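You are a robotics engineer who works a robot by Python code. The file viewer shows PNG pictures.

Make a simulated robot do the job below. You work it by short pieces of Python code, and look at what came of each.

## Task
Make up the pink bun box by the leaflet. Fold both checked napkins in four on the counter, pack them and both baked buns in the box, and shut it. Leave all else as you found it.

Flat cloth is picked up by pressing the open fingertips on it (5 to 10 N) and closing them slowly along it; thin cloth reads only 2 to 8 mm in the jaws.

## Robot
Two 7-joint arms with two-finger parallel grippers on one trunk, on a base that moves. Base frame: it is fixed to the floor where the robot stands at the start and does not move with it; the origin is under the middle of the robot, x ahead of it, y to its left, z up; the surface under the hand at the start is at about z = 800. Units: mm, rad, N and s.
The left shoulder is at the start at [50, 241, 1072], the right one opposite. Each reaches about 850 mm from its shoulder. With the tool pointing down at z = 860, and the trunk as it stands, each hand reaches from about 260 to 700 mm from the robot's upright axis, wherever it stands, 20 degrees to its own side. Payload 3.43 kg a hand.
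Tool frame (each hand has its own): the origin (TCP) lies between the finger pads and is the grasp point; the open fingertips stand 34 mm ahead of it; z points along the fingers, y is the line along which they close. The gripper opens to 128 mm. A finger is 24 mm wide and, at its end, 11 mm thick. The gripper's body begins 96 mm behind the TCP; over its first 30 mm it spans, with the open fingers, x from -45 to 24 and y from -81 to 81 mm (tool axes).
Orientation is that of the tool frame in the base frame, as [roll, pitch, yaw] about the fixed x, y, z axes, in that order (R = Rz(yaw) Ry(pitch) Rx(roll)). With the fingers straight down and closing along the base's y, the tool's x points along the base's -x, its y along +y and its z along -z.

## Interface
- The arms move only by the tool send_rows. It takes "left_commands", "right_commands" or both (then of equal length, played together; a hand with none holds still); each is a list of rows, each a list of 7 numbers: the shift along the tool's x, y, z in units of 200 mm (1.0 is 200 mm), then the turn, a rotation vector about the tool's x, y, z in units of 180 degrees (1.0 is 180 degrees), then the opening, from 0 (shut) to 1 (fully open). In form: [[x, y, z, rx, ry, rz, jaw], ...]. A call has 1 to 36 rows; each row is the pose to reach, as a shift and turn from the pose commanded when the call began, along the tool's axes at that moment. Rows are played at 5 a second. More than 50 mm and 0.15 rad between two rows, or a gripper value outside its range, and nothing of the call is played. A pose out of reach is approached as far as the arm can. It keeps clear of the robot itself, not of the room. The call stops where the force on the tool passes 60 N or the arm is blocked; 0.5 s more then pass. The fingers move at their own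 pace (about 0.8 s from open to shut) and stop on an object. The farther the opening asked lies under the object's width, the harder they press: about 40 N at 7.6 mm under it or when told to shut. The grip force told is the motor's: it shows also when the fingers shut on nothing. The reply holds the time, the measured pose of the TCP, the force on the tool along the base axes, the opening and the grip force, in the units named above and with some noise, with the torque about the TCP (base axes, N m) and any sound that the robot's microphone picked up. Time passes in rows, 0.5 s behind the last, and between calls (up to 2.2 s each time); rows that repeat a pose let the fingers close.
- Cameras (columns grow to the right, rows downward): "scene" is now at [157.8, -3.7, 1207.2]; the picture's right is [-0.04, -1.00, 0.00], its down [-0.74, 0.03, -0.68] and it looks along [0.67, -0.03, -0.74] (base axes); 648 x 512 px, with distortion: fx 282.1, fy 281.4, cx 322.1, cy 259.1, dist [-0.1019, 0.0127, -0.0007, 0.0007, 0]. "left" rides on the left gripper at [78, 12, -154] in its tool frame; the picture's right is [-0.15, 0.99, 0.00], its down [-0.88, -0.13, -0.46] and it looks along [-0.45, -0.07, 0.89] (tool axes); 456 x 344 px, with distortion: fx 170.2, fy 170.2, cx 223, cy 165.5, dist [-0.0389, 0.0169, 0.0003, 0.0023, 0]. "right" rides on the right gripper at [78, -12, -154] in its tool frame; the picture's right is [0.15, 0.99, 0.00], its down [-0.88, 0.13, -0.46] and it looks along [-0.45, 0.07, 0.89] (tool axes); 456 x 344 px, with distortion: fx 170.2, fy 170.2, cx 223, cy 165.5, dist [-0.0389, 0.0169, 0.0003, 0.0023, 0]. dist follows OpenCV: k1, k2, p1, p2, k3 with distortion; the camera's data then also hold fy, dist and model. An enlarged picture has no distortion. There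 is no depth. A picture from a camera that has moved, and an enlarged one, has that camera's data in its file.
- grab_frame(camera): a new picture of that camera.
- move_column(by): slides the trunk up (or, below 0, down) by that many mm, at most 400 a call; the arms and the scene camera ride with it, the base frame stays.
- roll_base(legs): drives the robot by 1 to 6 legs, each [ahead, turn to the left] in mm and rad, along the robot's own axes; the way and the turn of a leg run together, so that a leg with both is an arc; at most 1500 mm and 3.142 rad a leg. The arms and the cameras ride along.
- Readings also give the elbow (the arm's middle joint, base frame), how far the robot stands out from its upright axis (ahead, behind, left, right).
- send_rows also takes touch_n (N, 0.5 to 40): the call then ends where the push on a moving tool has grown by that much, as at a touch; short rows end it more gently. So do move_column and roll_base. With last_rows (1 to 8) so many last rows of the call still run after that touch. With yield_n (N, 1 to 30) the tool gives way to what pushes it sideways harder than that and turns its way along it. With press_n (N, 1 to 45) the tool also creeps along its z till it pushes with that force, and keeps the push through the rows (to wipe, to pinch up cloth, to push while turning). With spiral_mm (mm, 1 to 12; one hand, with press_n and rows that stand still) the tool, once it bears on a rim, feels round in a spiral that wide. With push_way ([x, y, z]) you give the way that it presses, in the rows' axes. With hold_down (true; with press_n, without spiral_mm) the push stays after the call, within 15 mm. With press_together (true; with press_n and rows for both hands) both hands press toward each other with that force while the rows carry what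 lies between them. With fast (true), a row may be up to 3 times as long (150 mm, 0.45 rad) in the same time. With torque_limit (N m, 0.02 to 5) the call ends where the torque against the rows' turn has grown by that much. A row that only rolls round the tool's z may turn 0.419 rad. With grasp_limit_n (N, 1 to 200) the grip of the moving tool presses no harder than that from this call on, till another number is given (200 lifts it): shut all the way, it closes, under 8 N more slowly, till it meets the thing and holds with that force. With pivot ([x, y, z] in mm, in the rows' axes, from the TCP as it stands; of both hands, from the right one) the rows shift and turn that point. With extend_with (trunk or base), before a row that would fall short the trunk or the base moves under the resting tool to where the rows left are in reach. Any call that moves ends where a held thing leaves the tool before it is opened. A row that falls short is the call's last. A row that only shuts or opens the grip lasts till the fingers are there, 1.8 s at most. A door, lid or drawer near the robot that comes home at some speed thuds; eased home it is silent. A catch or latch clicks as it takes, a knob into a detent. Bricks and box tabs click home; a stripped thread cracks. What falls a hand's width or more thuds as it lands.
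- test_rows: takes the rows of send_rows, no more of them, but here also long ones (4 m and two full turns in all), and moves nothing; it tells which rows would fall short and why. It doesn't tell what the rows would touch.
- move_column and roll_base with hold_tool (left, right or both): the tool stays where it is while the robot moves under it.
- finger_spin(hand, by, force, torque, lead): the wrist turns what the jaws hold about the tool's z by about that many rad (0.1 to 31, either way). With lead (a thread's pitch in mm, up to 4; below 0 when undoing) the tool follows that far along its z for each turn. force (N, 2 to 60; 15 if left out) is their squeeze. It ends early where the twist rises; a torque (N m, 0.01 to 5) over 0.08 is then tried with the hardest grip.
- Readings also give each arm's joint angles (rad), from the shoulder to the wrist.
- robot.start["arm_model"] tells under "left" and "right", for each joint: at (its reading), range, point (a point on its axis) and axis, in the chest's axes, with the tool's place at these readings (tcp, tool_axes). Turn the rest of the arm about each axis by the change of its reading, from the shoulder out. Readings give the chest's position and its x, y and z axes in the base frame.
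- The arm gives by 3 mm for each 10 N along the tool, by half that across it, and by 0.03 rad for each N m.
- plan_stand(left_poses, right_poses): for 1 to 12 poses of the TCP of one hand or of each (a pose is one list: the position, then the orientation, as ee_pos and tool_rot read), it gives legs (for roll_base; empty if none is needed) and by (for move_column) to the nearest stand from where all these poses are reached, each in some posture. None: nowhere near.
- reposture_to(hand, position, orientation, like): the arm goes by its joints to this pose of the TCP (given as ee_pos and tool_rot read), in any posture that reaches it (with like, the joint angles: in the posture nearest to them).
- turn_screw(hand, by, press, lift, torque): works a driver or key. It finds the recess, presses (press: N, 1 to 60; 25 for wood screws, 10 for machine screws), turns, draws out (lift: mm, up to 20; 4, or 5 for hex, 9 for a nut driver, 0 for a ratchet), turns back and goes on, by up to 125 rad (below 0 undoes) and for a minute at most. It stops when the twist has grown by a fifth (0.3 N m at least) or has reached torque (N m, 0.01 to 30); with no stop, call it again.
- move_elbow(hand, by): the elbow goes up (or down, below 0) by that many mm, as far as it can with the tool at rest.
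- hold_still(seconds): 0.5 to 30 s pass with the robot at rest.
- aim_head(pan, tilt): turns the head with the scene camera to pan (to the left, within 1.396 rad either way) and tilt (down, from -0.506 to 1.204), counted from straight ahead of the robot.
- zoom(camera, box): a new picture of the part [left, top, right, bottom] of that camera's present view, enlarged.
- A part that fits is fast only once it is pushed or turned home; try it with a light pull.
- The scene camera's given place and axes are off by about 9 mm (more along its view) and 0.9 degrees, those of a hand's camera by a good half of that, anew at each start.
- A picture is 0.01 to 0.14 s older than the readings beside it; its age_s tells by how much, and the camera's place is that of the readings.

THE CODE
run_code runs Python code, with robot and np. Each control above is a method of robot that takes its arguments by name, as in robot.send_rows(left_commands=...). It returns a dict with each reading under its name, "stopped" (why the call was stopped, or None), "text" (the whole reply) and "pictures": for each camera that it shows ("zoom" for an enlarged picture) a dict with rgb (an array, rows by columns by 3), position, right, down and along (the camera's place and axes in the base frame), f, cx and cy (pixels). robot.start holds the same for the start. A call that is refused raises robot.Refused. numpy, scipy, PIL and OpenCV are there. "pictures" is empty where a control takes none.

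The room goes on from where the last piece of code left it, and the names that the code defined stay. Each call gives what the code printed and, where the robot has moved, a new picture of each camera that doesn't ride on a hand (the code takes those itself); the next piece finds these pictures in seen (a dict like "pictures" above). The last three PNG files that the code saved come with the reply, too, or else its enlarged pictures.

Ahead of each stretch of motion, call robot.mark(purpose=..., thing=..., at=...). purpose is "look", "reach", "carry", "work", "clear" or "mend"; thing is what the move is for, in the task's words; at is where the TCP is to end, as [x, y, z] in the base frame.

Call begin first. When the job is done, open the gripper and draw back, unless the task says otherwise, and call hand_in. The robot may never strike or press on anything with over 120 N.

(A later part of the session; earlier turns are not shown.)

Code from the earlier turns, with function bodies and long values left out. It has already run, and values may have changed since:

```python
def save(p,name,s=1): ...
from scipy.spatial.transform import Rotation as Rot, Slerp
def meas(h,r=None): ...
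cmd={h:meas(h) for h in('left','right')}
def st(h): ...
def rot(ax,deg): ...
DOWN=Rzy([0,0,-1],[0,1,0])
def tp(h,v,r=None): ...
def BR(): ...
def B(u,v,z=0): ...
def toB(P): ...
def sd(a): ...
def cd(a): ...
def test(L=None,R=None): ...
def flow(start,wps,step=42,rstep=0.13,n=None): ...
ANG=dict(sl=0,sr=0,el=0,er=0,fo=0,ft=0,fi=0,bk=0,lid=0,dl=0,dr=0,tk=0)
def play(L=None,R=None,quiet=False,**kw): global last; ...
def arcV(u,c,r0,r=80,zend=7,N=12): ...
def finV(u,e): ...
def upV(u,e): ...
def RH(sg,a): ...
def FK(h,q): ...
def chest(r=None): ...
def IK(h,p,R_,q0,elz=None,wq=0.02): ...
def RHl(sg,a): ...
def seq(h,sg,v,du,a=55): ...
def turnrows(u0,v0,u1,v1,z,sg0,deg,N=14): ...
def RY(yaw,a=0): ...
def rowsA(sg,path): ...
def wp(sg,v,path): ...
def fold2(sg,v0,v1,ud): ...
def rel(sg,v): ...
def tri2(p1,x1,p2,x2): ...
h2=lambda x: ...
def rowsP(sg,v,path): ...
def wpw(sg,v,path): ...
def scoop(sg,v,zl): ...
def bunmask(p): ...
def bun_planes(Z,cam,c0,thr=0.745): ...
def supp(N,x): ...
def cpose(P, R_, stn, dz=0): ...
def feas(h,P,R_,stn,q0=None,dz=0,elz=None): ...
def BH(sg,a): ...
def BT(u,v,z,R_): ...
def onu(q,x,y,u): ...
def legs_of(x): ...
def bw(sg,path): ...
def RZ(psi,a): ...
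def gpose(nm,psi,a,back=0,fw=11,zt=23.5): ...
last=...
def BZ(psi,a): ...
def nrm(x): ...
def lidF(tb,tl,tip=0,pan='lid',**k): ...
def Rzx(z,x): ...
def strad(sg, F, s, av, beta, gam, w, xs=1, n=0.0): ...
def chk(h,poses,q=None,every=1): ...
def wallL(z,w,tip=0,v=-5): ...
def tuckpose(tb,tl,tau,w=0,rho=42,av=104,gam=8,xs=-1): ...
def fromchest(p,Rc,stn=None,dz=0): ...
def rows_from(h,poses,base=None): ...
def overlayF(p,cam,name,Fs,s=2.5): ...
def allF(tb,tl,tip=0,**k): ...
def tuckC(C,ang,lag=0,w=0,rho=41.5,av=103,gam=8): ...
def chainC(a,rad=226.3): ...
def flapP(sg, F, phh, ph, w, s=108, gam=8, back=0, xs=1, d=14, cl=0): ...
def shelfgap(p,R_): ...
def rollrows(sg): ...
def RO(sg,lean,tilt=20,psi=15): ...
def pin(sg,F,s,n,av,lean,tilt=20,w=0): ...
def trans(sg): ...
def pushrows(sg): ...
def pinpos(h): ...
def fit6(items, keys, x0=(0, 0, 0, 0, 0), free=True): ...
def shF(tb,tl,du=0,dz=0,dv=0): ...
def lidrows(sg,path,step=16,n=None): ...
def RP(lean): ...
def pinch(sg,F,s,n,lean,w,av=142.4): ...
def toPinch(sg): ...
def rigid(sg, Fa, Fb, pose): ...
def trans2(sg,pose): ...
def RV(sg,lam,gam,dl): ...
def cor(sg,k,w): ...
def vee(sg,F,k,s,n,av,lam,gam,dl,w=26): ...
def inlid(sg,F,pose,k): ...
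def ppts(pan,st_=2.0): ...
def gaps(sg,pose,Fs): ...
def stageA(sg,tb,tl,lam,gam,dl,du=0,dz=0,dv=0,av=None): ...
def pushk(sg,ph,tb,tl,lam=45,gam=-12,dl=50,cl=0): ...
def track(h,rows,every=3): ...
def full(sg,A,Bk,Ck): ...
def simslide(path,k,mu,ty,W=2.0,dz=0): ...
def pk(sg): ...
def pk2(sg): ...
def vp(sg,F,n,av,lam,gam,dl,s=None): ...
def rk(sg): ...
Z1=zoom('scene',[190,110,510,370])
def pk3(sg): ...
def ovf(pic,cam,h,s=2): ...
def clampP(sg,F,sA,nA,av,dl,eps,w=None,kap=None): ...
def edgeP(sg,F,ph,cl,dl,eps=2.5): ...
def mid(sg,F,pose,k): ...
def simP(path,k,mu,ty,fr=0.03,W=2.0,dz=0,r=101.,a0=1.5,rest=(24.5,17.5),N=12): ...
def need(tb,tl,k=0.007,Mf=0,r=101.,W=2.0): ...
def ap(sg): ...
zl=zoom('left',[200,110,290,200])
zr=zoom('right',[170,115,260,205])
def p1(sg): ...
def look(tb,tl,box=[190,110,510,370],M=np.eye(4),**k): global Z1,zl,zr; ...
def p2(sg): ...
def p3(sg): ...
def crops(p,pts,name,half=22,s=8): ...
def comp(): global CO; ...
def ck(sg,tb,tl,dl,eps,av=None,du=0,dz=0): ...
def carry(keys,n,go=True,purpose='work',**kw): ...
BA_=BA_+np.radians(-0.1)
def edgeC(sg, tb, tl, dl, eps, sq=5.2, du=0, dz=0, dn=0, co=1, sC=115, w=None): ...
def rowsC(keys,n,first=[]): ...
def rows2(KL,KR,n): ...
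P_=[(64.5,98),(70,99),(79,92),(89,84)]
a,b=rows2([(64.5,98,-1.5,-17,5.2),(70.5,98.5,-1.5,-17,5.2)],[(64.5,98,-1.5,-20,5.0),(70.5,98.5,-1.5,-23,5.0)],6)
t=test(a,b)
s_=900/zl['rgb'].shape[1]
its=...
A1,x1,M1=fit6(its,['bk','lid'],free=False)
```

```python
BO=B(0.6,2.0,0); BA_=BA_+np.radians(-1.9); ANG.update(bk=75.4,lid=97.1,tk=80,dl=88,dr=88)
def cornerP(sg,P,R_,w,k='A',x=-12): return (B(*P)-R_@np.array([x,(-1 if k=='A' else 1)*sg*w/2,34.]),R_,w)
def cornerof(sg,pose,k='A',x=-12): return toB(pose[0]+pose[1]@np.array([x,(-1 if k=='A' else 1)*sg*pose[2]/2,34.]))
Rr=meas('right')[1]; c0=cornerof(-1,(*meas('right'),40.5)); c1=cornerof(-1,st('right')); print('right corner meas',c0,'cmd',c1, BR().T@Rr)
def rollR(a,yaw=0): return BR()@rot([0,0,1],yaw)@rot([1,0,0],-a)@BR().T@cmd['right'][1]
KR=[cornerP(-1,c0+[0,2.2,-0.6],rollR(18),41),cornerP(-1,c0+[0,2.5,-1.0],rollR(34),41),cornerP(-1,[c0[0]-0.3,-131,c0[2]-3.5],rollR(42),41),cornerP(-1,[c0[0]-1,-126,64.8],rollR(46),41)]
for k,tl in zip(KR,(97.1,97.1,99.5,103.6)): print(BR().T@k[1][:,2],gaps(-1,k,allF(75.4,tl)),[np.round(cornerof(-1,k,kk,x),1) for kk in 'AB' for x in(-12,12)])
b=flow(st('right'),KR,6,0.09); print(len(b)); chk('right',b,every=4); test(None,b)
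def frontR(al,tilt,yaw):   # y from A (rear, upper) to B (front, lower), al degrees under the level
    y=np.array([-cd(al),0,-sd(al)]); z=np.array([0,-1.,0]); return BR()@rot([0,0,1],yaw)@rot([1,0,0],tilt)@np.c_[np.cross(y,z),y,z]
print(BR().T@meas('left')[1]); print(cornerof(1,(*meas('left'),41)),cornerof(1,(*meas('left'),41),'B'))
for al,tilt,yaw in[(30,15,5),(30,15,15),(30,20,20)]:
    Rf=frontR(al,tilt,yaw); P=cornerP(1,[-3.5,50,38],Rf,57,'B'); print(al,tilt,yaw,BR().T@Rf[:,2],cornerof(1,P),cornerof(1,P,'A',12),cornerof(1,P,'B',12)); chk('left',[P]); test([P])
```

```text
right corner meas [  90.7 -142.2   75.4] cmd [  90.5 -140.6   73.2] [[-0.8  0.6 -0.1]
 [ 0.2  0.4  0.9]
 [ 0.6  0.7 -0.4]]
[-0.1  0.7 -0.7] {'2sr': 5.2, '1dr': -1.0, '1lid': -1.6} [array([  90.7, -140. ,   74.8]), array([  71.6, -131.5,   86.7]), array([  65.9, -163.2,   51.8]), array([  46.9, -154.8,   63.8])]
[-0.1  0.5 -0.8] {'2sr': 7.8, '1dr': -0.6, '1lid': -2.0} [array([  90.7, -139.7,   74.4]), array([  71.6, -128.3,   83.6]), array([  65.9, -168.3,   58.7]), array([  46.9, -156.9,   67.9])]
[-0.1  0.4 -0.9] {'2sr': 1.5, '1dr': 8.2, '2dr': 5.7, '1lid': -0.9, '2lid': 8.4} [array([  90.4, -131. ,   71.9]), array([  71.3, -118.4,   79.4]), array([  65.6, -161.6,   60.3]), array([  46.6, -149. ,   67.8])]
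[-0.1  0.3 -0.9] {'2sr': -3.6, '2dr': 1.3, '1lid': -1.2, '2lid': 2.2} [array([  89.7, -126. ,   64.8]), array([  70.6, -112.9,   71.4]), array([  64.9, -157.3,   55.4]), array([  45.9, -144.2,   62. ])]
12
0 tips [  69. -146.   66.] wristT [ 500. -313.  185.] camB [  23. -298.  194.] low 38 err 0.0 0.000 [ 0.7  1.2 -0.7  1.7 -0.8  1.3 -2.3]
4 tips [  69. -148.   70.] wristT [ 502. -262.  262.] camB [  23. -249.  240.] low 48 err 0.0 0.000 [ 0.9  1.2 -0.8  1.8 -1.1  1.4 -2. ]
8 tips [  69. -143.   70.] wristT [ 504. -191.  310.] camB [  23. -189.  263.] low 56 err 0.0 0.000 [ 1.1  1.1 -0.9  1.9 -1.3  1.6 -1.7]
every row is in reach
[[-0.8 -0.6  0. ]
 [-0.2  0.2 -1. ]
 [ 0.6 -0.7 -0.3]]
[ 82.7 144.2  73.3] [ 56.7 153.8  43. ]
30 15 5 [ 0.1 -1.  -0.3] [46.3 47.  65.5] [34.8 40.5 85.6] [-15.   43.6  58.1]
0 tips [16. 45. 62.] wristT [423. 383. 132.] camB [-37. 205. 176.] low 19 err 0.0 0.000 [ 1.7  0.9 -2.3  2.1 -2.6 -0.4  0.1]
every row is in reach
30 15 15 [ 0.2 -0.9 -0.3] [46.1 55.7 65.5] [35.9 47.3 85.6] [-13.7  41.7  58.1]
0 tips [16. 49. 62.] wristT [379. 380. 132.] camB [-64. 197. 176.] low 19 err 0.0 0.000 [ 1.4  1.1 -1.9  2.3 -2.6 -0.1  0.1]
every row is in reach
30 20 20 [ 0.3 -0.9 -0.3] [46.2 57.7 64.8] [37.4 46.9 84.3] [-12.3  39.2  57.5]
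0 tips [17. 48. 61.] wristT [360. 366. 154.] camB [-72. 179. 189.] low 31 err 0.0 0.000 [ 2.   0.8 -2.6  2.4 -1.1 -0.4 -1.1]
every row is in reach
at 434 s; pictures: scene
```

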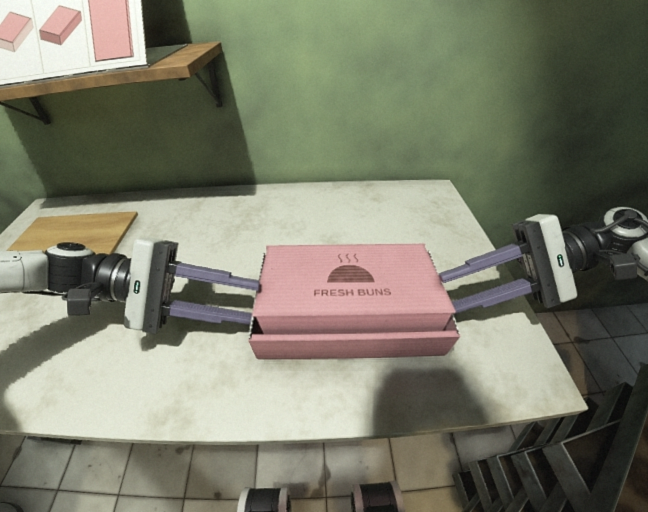

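```python
Rend=BR()@rot([1,0,0],16)@rot([0,1,0],3)@DOWN
sl_=Slerp([0,1],Rot.from_matrix([cmd['right'][1],Rend])); Rs=lambda t: sl_(t).as_matrix()
KR=[cornerP(-1,c0+[0,2.2,-0.6],Rs(.33),41),cornerP(-1,c0+[0,2.6,-1.0],Rs(.62),41),cornerP(-1,[c0[0]-0.3,-132,c0[2]-3.0],Rs(.85),41),cornerP(-1,[c0[0]-1,-127,64.6],Rend,41)]
for k,tl in zip(KR,(97.1,97.1,99.0,103.6)): print(BR().T@k[1][:,2],gaps(-1,k,allF(75.4,tl)),[np.round(cornerof(-1,k,kk,x),1) for kk in 'AB' for x in(-12,12)])
b=flow(st('right'),KR,5,0.1); print(len(b)); t=test(None,b)
if 'every row' in t['text']:
    robot.mark(purpose='work',thing='box lid',at=list(map(float,b[-1][0]))); r=play(None,b); print(r['left_force'])
    look(75.4,103.6,box=[220,200,480,400])
```

```text
[-0.1  0.8 -0.6] {'1dr': -1.0, '1lid': -1.6} [array([  90.7, -140. ,   74.8]), array([  69.1, -135.7,   84.5]), array([  73.5, -165.8,   48. ]), array([  51.9, -161.6,   57.7])]
[-0.1  0.6 -0.8] {'1dr': -0.5, '1lid': -1.8} [array([  90.7, -139.6,   74.4]), array([  67.6, -136.7,   80.2]), array([  81. , -173. ,   52.7]), array([  57.9, -170.1,   58.5])]
[-0.1  0.4 -0.9] {'1dr': 7.3, '1lid': -1.2} [array([  90.4, -132. ,   72.4]), array([  66.6, -130.9,   75.3]), array([  86.6, -169.6,   56.6]), array([  62.8, -168.5,   59.5])]
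[-0.1  0.3 -1. ] {'1lid': -1.1} [array([  89.7, -127. ,   64.6]), array([  65.7, -127.3,   65.8]), array([  89.7, -166.4,   53.3]), array([  65.7, -166.8,   54.5])]
12
every row is in reach
t 436.7 stopped: None
  right [ 473.7 -164.   894. ] [164.1  -2.9 169.4] F [0.1, -2.3, 5.2] T [-0.15, 0.09, -0.01] w 40.3 g 0.1 q [1.16, 0.94, -0.89, 1.92, -1.48, 1.78, -2.19] el [247.0, -392.0, 1007.0]
  > right joints allow a turn about the tool's z of: [5.236, -0.698]
[-2.3, 2.6, -0.3]
left A [100.7 -12.9 140.7] B [133.4  26.4 153. ]
right A [ 97.3  -3.1 121.7] B [ 96.9  10.9 171. ]
at 437 s; pictures: scene, o.png, h.png
```

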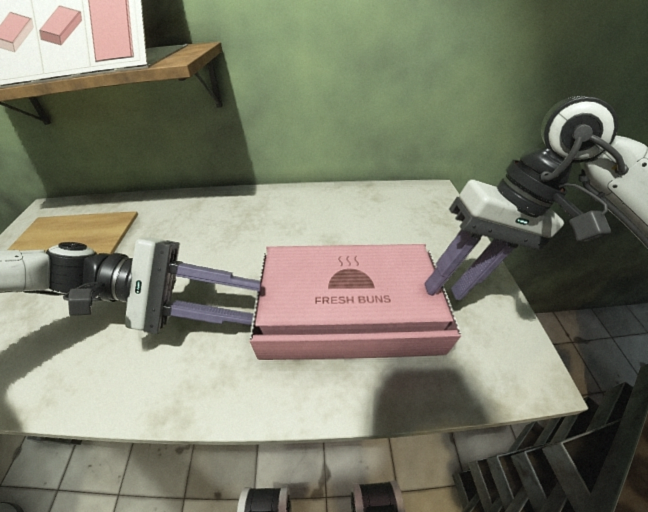

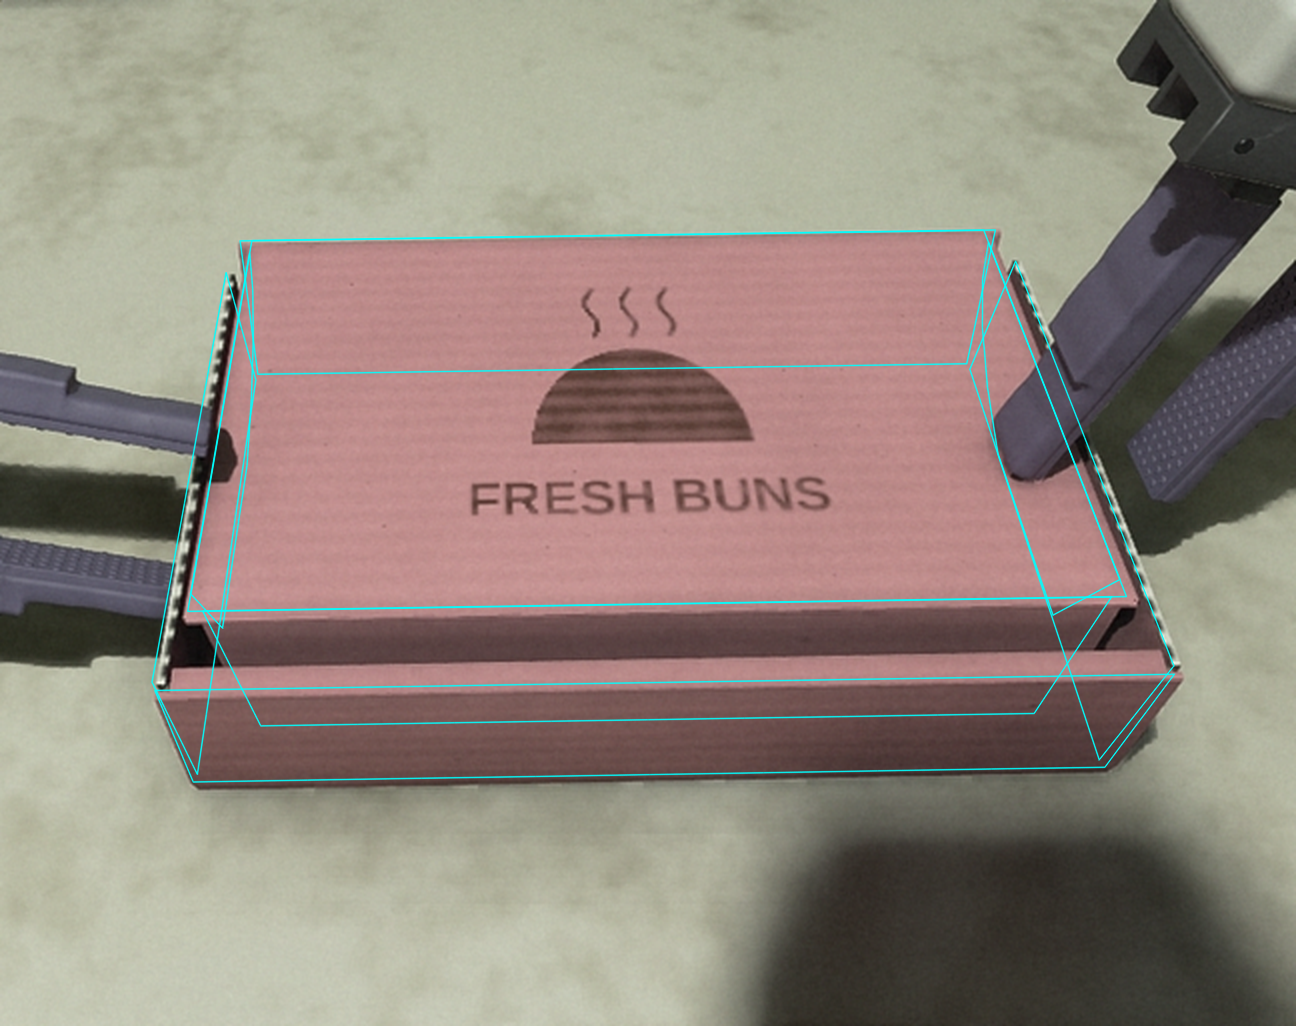

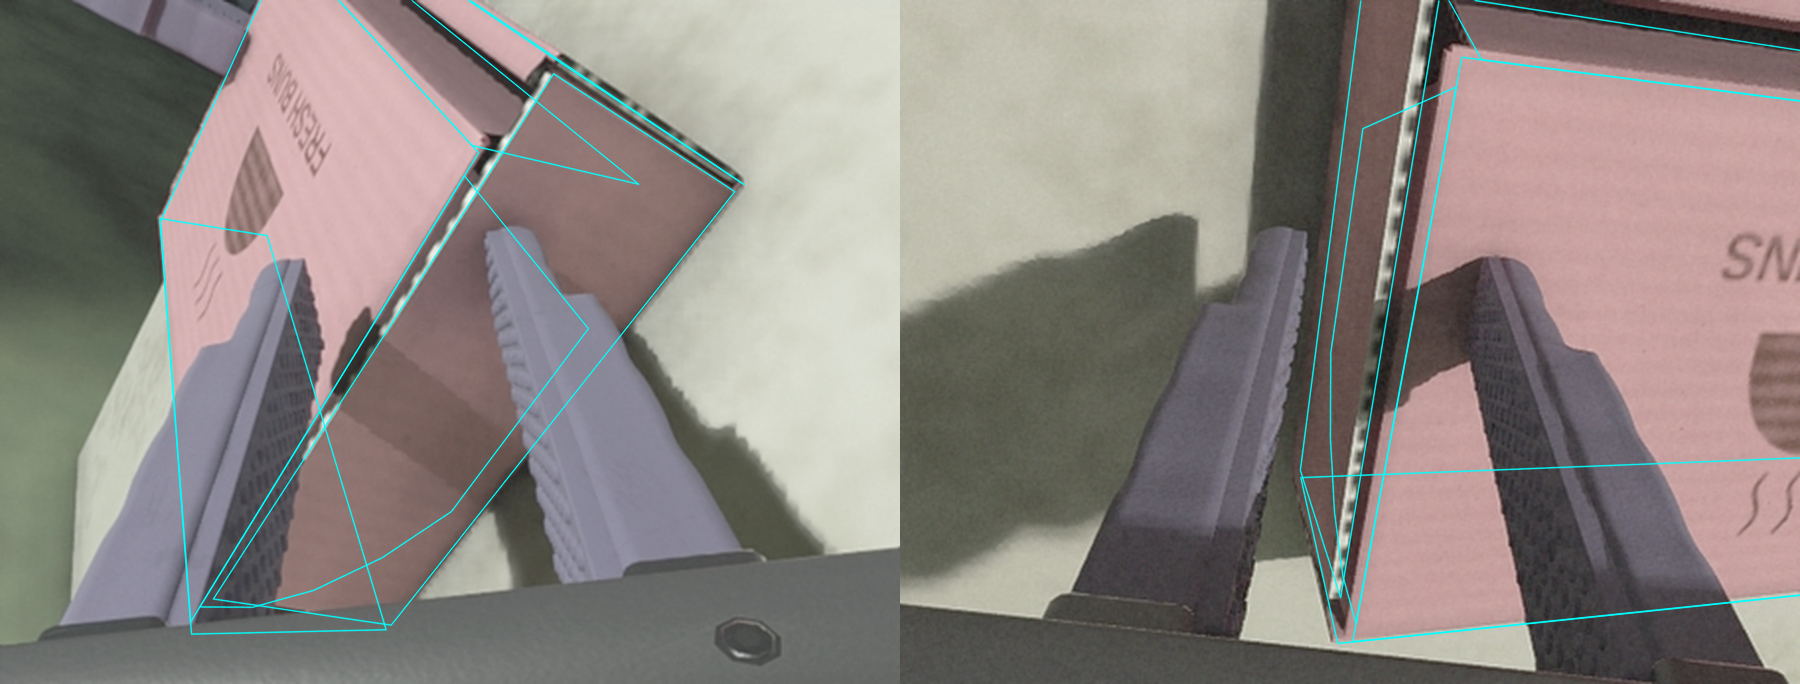

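```python
BO=B(0,-1.2,0); ANG.update(bk=77,lid=102,tk=79)
Rf=frontR(30,15,5); sl_=Slerp([0,1],Rot.from_matrix([cmd['left'][1],Rf])); Rs=lambda t: sl_(t).as_matrix()
KL=[cornerP(1,[48,165,47],Rs(.2),45,'B'),cornerP(1,[-6,166,49],Rs(.7),56,'B'),cornerP(1,[-15,120,47],Rs(1),57,'B'),cornerP(1,[-11,60,43.5],Rf,57,'B'),cornerP(1,[-4.2,50,37.6],Rf,57,'B')]
a=flow(st('left'),KL,22,0.1); print(len(a),[gaps(1,k,allF(77,102)) for k in a]); print([np.round(cornerof(1,k)) for k in a]); chk('left',a,every=3)
RD=BR()@DOWN
p0=cornerof(-1,st('right'))
KR=[cornerP(-1,p0+[6,2,20],BR()@rot([1,0,0],9)@rot([0,1,0],2)@DOWN,41),(BT(170,-40,88,RD),RD,41),(BT(207,40,74,RD),RD,41),(BT(204,50,45,RD),RD,41)]
b=flow(st('right'),KR,36,0.1); print(len(b),[gaps(-1,k,allF(77,102)) for k in b]); print([np.round(toB(k[0]+34*k[1][:,2])) for k in b])
k0=len(a)-3; b=[st('right')]*k0+b; a=a+[a[-1]]*(len(b)-len(a)); t=test(a,b)
```

```text
10 [{'2sl': 6.8}, {}, {}, {}, {}, {'1lid': 6.8}, {'1lid': 7.7}, {}, {'2fo': 8.8}, {'2fo': 4.4}]
[array([ 80., 152.,  77.]), array([ 70., 159.,  80.]), array([ 48., 160.,  81.]), array([ 37., 157.,  80.]), array([ 34., 136.,  77.]), array([ 35., 113.,  74.]), array([35., 92., 73.]), array([37., 71., 72.]), array([41., 53., 69.]), array([46., 47., 65.])]
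0 tips [ 57. 155.  69.] wristT [489. 487. 149.] camB [ -2. 318. 175.] low 21 err 0.0 0.000 [ 2.   1.  -2.6  1.9 -2.9 -0.8  0.1]
1 tips [ 44. 161.  72.] wristT [471. 495. 149.] camB [-14. 324. 180.] low 24 err 5.1 0.014 [ 2.   1.  -2.6  1.9 -2.9 -0.8  0.2]
2 tips [ 20. 161.  74.] wristT [442. 496. 148.] camB [-37. 323. 184.] low 27 err 13.0 0.034 [ 2.   1.1 -2.6  2.  -2.9 -0.8  0.2]
3 tips [  7. 156.  74.] wristT [424. 493. 146.] camB [-49. 317. 186.] low 28 err 14.6 0.037 [ 2.   1.1 -2.6  2.  -2.9 -0.7  0.2]
4 tips [  4. 135.  72.] wristT [417. 471. 143.] camB [-50. 295. 185.] low 28 err 3.7 0.009 [ 2.   1.1 -2.6  2.1 -2.9 -0.6  0.3]
6 tips [ 5. 90. 70.] wristT [414. 427. 140.] camB [-49. 250. 184.] low 27 err 0.0 0.000 [ 1.9  1.1 -2.4  2.2 -2.7 -0.5  0.2]
9 tips [15. 45. 61.] wristT [423. 382. 131.] camB [-38. 205. 175.] low 18 err 0.0 0.000 [ 1.7  0.9 -2.3  2.1 -2.6 -0.4  0.2]
10 [{}, {}, {}, {}, {}, {}, {}, {}, {'1lid': 7.7, '2lid': 7.7}, {'1lid': 5.8, '2lid': 5.8}]
[array([  79., -146.,   71.]), array([  86., -142.,   83.]), array([ 102., -125.,   85.]), array([126., -97.,  87.]), array([152., -66.,  88.]), array([172., -36.,  88.]), array([192.,  -2.,  85.]), array([206.,  30.,  79.]), array([205.,  47.,  61.]), array([204.,  50.,  45.])]
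left hand would fall short: row 2, 3, 4, 5 (row 2: joint 3, 5 at its end (1 is at the shoulder); short by 13.0 mm and 0.07 rad; another posture of the arm reaches the last pose; with extend_with the robot looks for a place from which the rows are in reach)
at 437 s; pictures: scene
```

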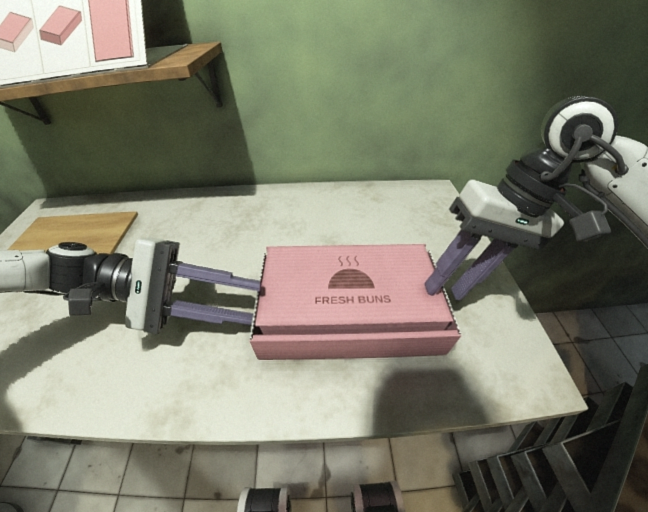

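```python
KL=[cornerP(1,[49,164,50],frontR(46,13,1),45,'B'),cornerP(1,[-6,165,57],frontR(36,9,8),56,'B'),cornerP(1,[-15,120,52],frontR(30,11,7),57,'B'),cornerP(1,[-11,60,44],frontR(30,14.5,5),57,'B'),cornerP(1,[-4.2,50,37.6],Rf,57,'B')]
a=flow(st('left'),KL,22,0.1); print(len(a),[gaps(1,k,allF(77,102)) for k in a]); chk('left',a,every=2)
b=flow(st('right'),KR,36,0.1); k0=len(a)-3; b=[st('right')]*k0+b; a=a+[a[-1]]*(len(b)-len(a)); t=test(a,b)
if 'every row' in t['text']:
    robot.mark(purpose='reach',thing='front and back walls of the box',at=list(map(float,b[-1][0]))); r=play(a,b)
    look(77,102,box=[220,170,480,400])
```

```text
11 [{'2sl': 3.8}, {}, {}, {}, {}, {}, {}, {}, {}, {'2fo': 8.7}, {'2fo': 4.4}]
0 tips [ 59. 152.  70.] wristT [491. 486. 143.] camB [ -1. 319. 170.] low 17 err 0.0 0.000 [ 1.9  1.  -2.5  1.8 -2.9 -0.8  0.1]
2 tips [ 37. 164.  79.] wristT [451. 504. 131.] camB [-28. 333. 172.] low 18 err 0.0 0.000 [ 2.   1.1 -2.6  1.9 -2.8 -0.8  0.1]
3 tips [ 15. 164.  82.] wristT [417. 505. 127.] camB [-54. 332. 174.] low 20 err 1.0 0.003 [ 2.   1.2 -2.6  2.1 -2.9 -0.8  0.2]
4 tips [  6. 157.  82.] wristT [404. 497. 127.] camB [-61. 324. 176.] low 22 err 1.1 0.003 [ 1.9  1.3 -2.6  2.1 -2.9 -0.7  0.2]
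6 tips [  4. 110.  75.] wristT [405. 450. 129.] camB [-55. 275. 179.] low 23 err 0.0 0.000 [ 1.9  1.1 -2.5  2.2 -2.7 -0.6  0.2]
8 tips [ 6. 69. 71.] wristT [412. 407. 134.] camB [-49. 231. 181.] low 24 err 0.0 0.000 [ 1.8  1.  -2.4  2.2 -2.6 -0.4  0.2]
10 tips [15. 45. 61.] wristT [423. 382. 131.] camB [-38. 205. 175.] low 18 err 0.0 0.000 [ 1.7  0.9 -2.3  2.1 -2.6 -0.4  0.1]
every row is in reach
t 440.6 stopped: None
  left [455.2  77.9 869.9] [-117.3  -56.8 -163.4] F [-0.8, 2.8, 3.8] T [0.43, -0.13, 0.35] w 55.7 g 0.3 q [1.73, 0.92, -2.29, 2.14, -2.57, -0.38, 0.1] el [427.0, 552.0, 1091.0]
  right [637.1  12.6 879.6] [-180.    -0.1  168.5] F [1.7, -0.5, 1.0] T [0.0, 0.28, 0.01] w 40.5 g 0.1 q [1.58, 0.09, -1.43, 1.04, -1.63, 1.7, -2.16] el [412.0, -183.0, 1079.0]
  > left joints allow a turn about the tool's z of: [3.316, -3.142]
  > right joints allow a turn about the tool's z of: [5.236, -0.698]
left A [134.8  -1.8  47.1] B [192.4  31.7  50.7]
right A [-31.1  17.3 -77. ] B [-31.2  17.3 -25.5]
at 441 s; pictures: scene, o.png, h.png
```

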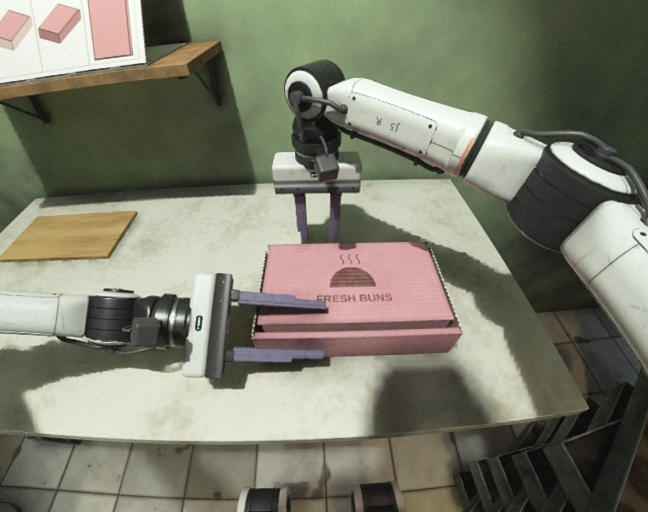

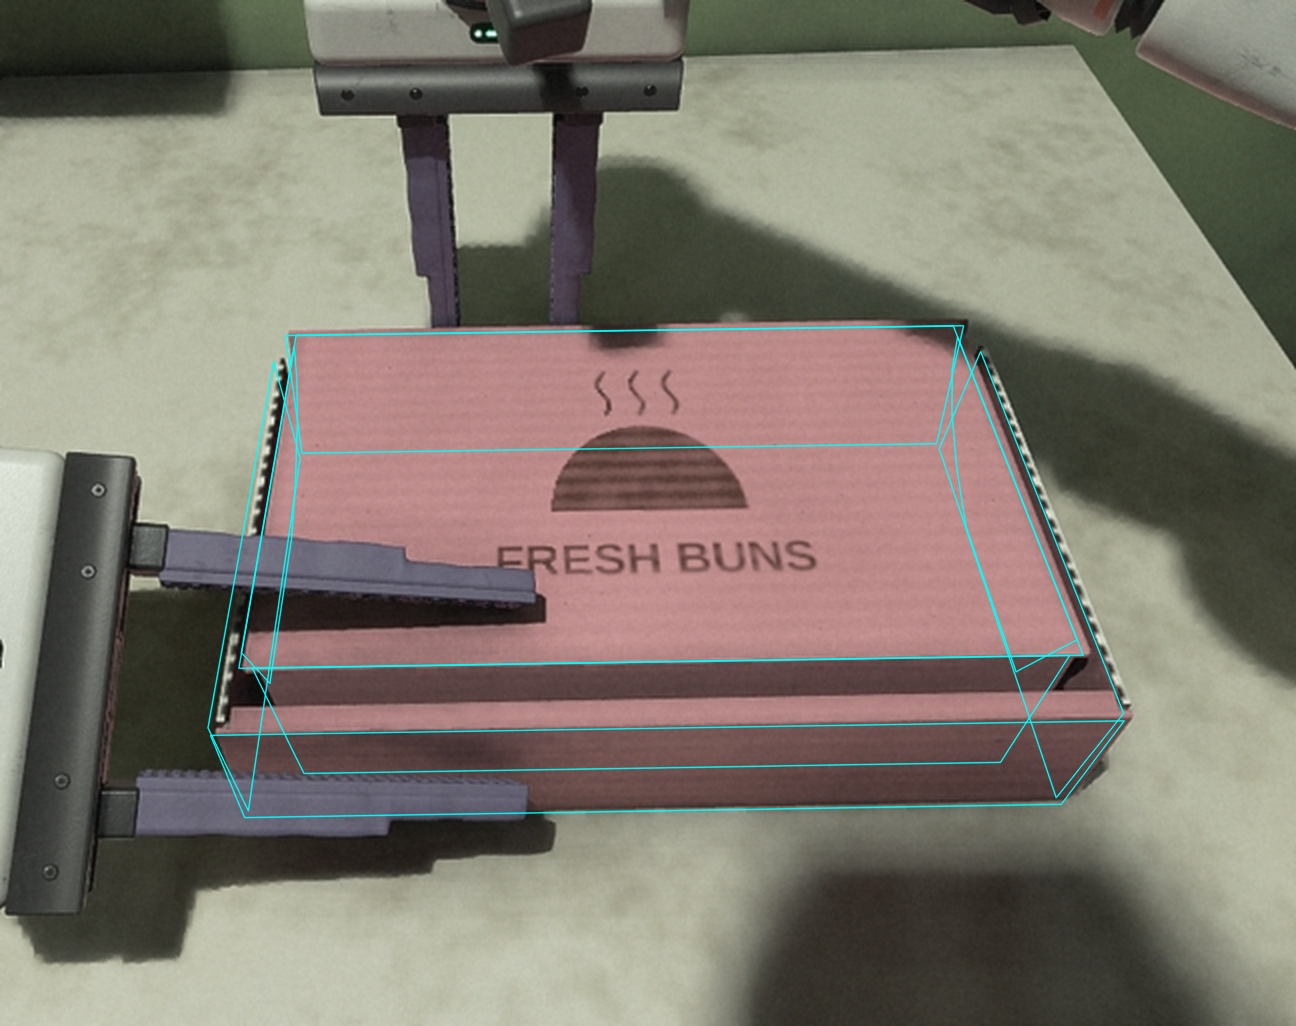

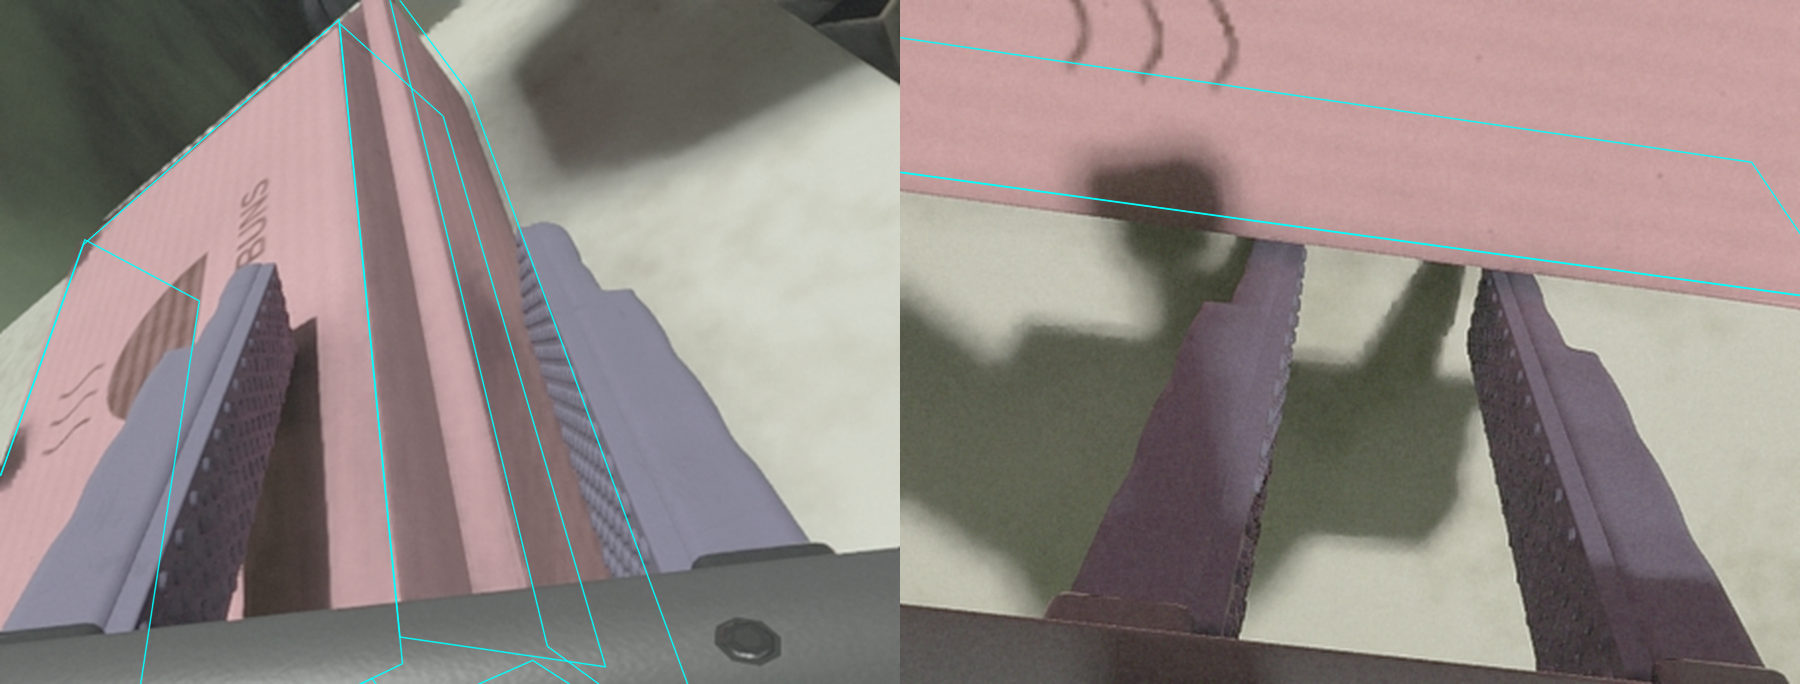

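```python
b=flow(st('right'),[(BT(179,49,46.5,RD),RD,41)],4,0.1,8); b+=[b[-1]]*2
robot.mark(purpose='work',thing='back wall and lid of the box',at=list(map(float,b[-1][0]))); r=play(None,b,touch_n=15); print(r['left_force'],r.get('sound'))
print(toB(tp('right',[12,0,34])),cornerof(1,(*meas('left'),56),'B'),cornerof(1,(*meas('left'),56),'A'))
look(89,91,box=[220,170,480,400],tk=90)
```

```text
t 442.8 stopped: None
  right [614.3  15.8 881.7] [179.9   0.5 168.5] F [9.1, 0.2, 1.6] T [-0.09, 0.32, -0.03] w 40.5 g 0.0 q [1.58, 0.15, -1.42, 1.2, -1.62, 1.7, -2.06] el [407.9, -201.0, 1077.0]
  > right joints allow a turn about the tool's z of: [5.061, -0.873]
  >> left_mean force: [-5.47, 4.16, 2.51]
  >> right_mean force: [8.94, -0.15, 1.39]
[-5.6, 4.2, 2.6] None
[168.4  49.8  47.6] [-6.5 50.2 37.4] [42.5 47.1 64.3]
left A [123.7  -2.   46.8] B [182.5  30.2  50.5]
right A [-21.3  17.1 -75.6] B [-21.4  17.2 -24.1]
at 443 s; pictures: scene, o.png, h.png
```

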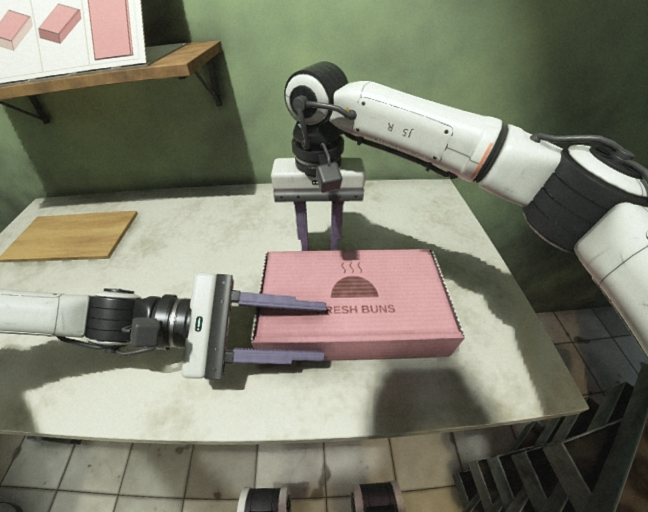

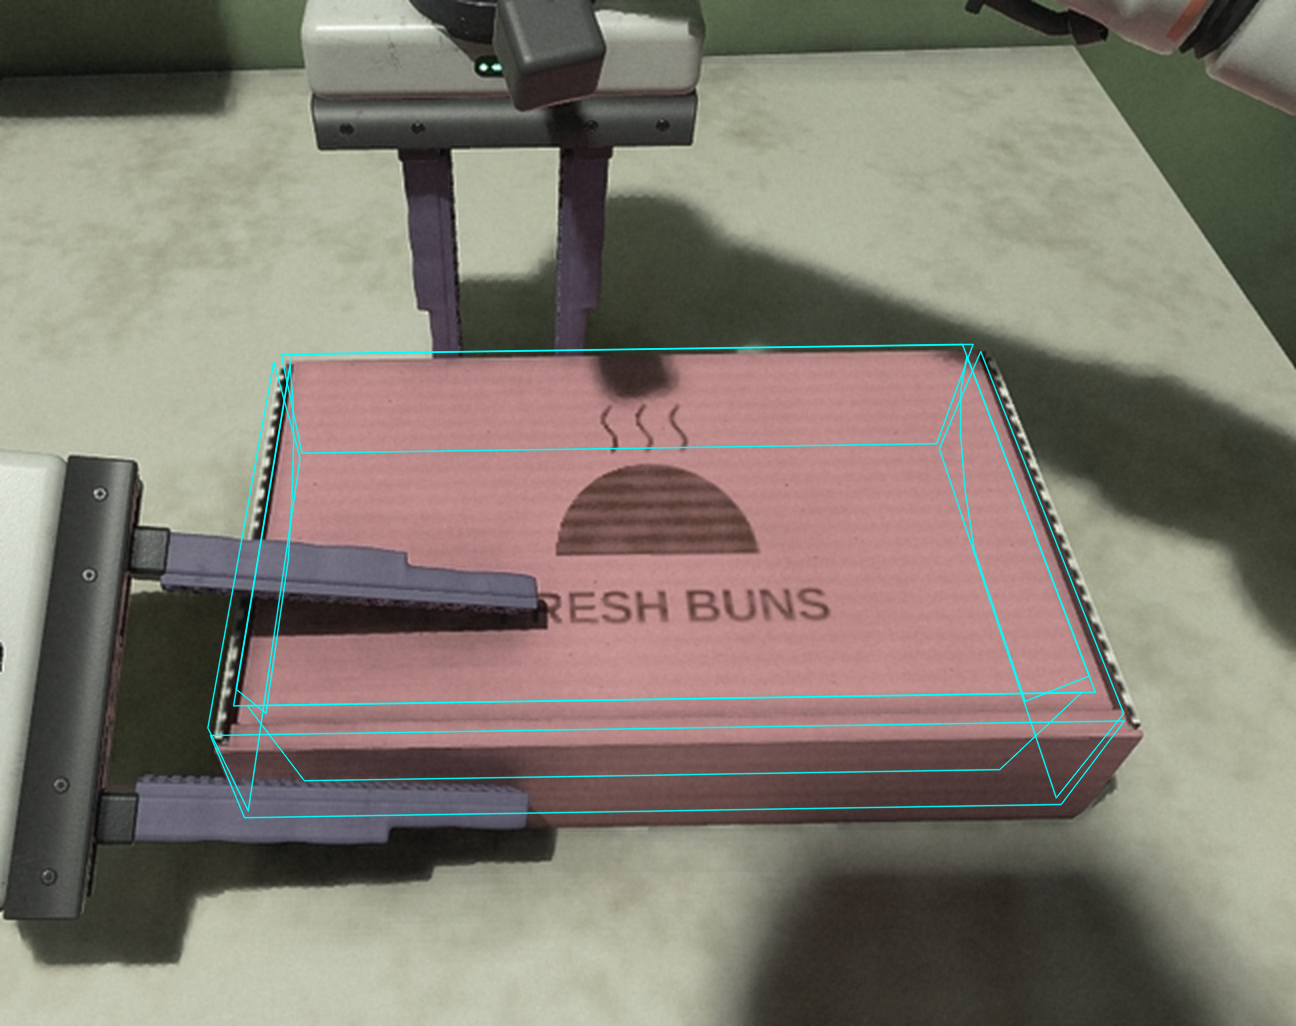

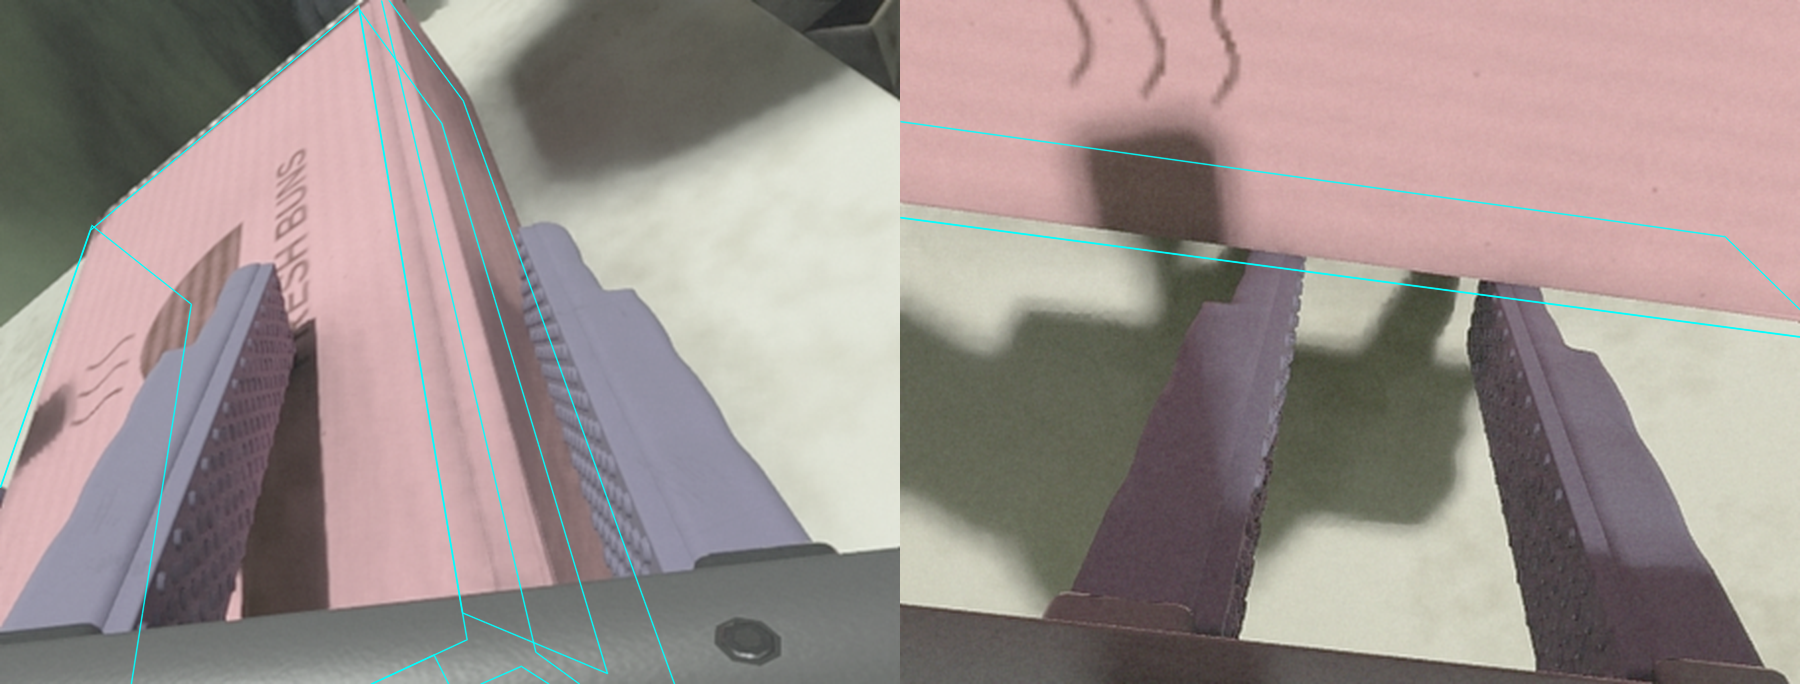

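```python
robot.mark(purpose='work',thing='back wall and lid of the box',at=list(map(float,cmd['right'][0])))
r=robot.hold_still(seconds=6); print({k:v for k,v in r.items() if 'mean' in k or k.endswith('_force')})
b=flow(st('right'),[(BT(186,49,47,RD),RD,41),(BT(198,46,62,RD),RD,41)],6,0.1,5)
robot.mark(purpose='clear',thing='box',at=list(map(float,b[-1][0]))); r=play(None,b); print(r['left_force'])
BO=B(-3.3,-2.2,0); look(89,91,box=[220,170,480,400],tk=90); save(Z1,'z.png',2)
```

```text
{'left_force': [-5.6, 4.4, 2.5], 'left_mean force': [-5.53, 4.42, 2.54], 'left_finger_force': 2.2, 'right_force': [8.8, 0.2, 1.4], 'right_mean force': [8.91, 0.21, 1.5], 'right_finger_force': 0.0}
t 450.2 stopped: None
  right [630.4   9.5 896.5] [179.9  -0.1 168.5] F [1.5, 1.0, 0.6] T [-0.22, 0.38, -0.33] w 40.5 g 0.0 q [1.61, 0.11, -1.42, 1.09, -1.61, 1.73, -2.14] el [411.0, -190.0, 1086.0]
  > right joints allow a turn about the tool's z of: [5.061, -0.873]
[-2.6, 2.9, -0.9]
left A [118.3  -2.   49.3] B [176.6  30.3  52.8]
right A [-41.2   2.5 -74.8] B [-41.3   2.6 -23.3]
at 450 s; pictures: scene, o.png, h.png, z.png
```

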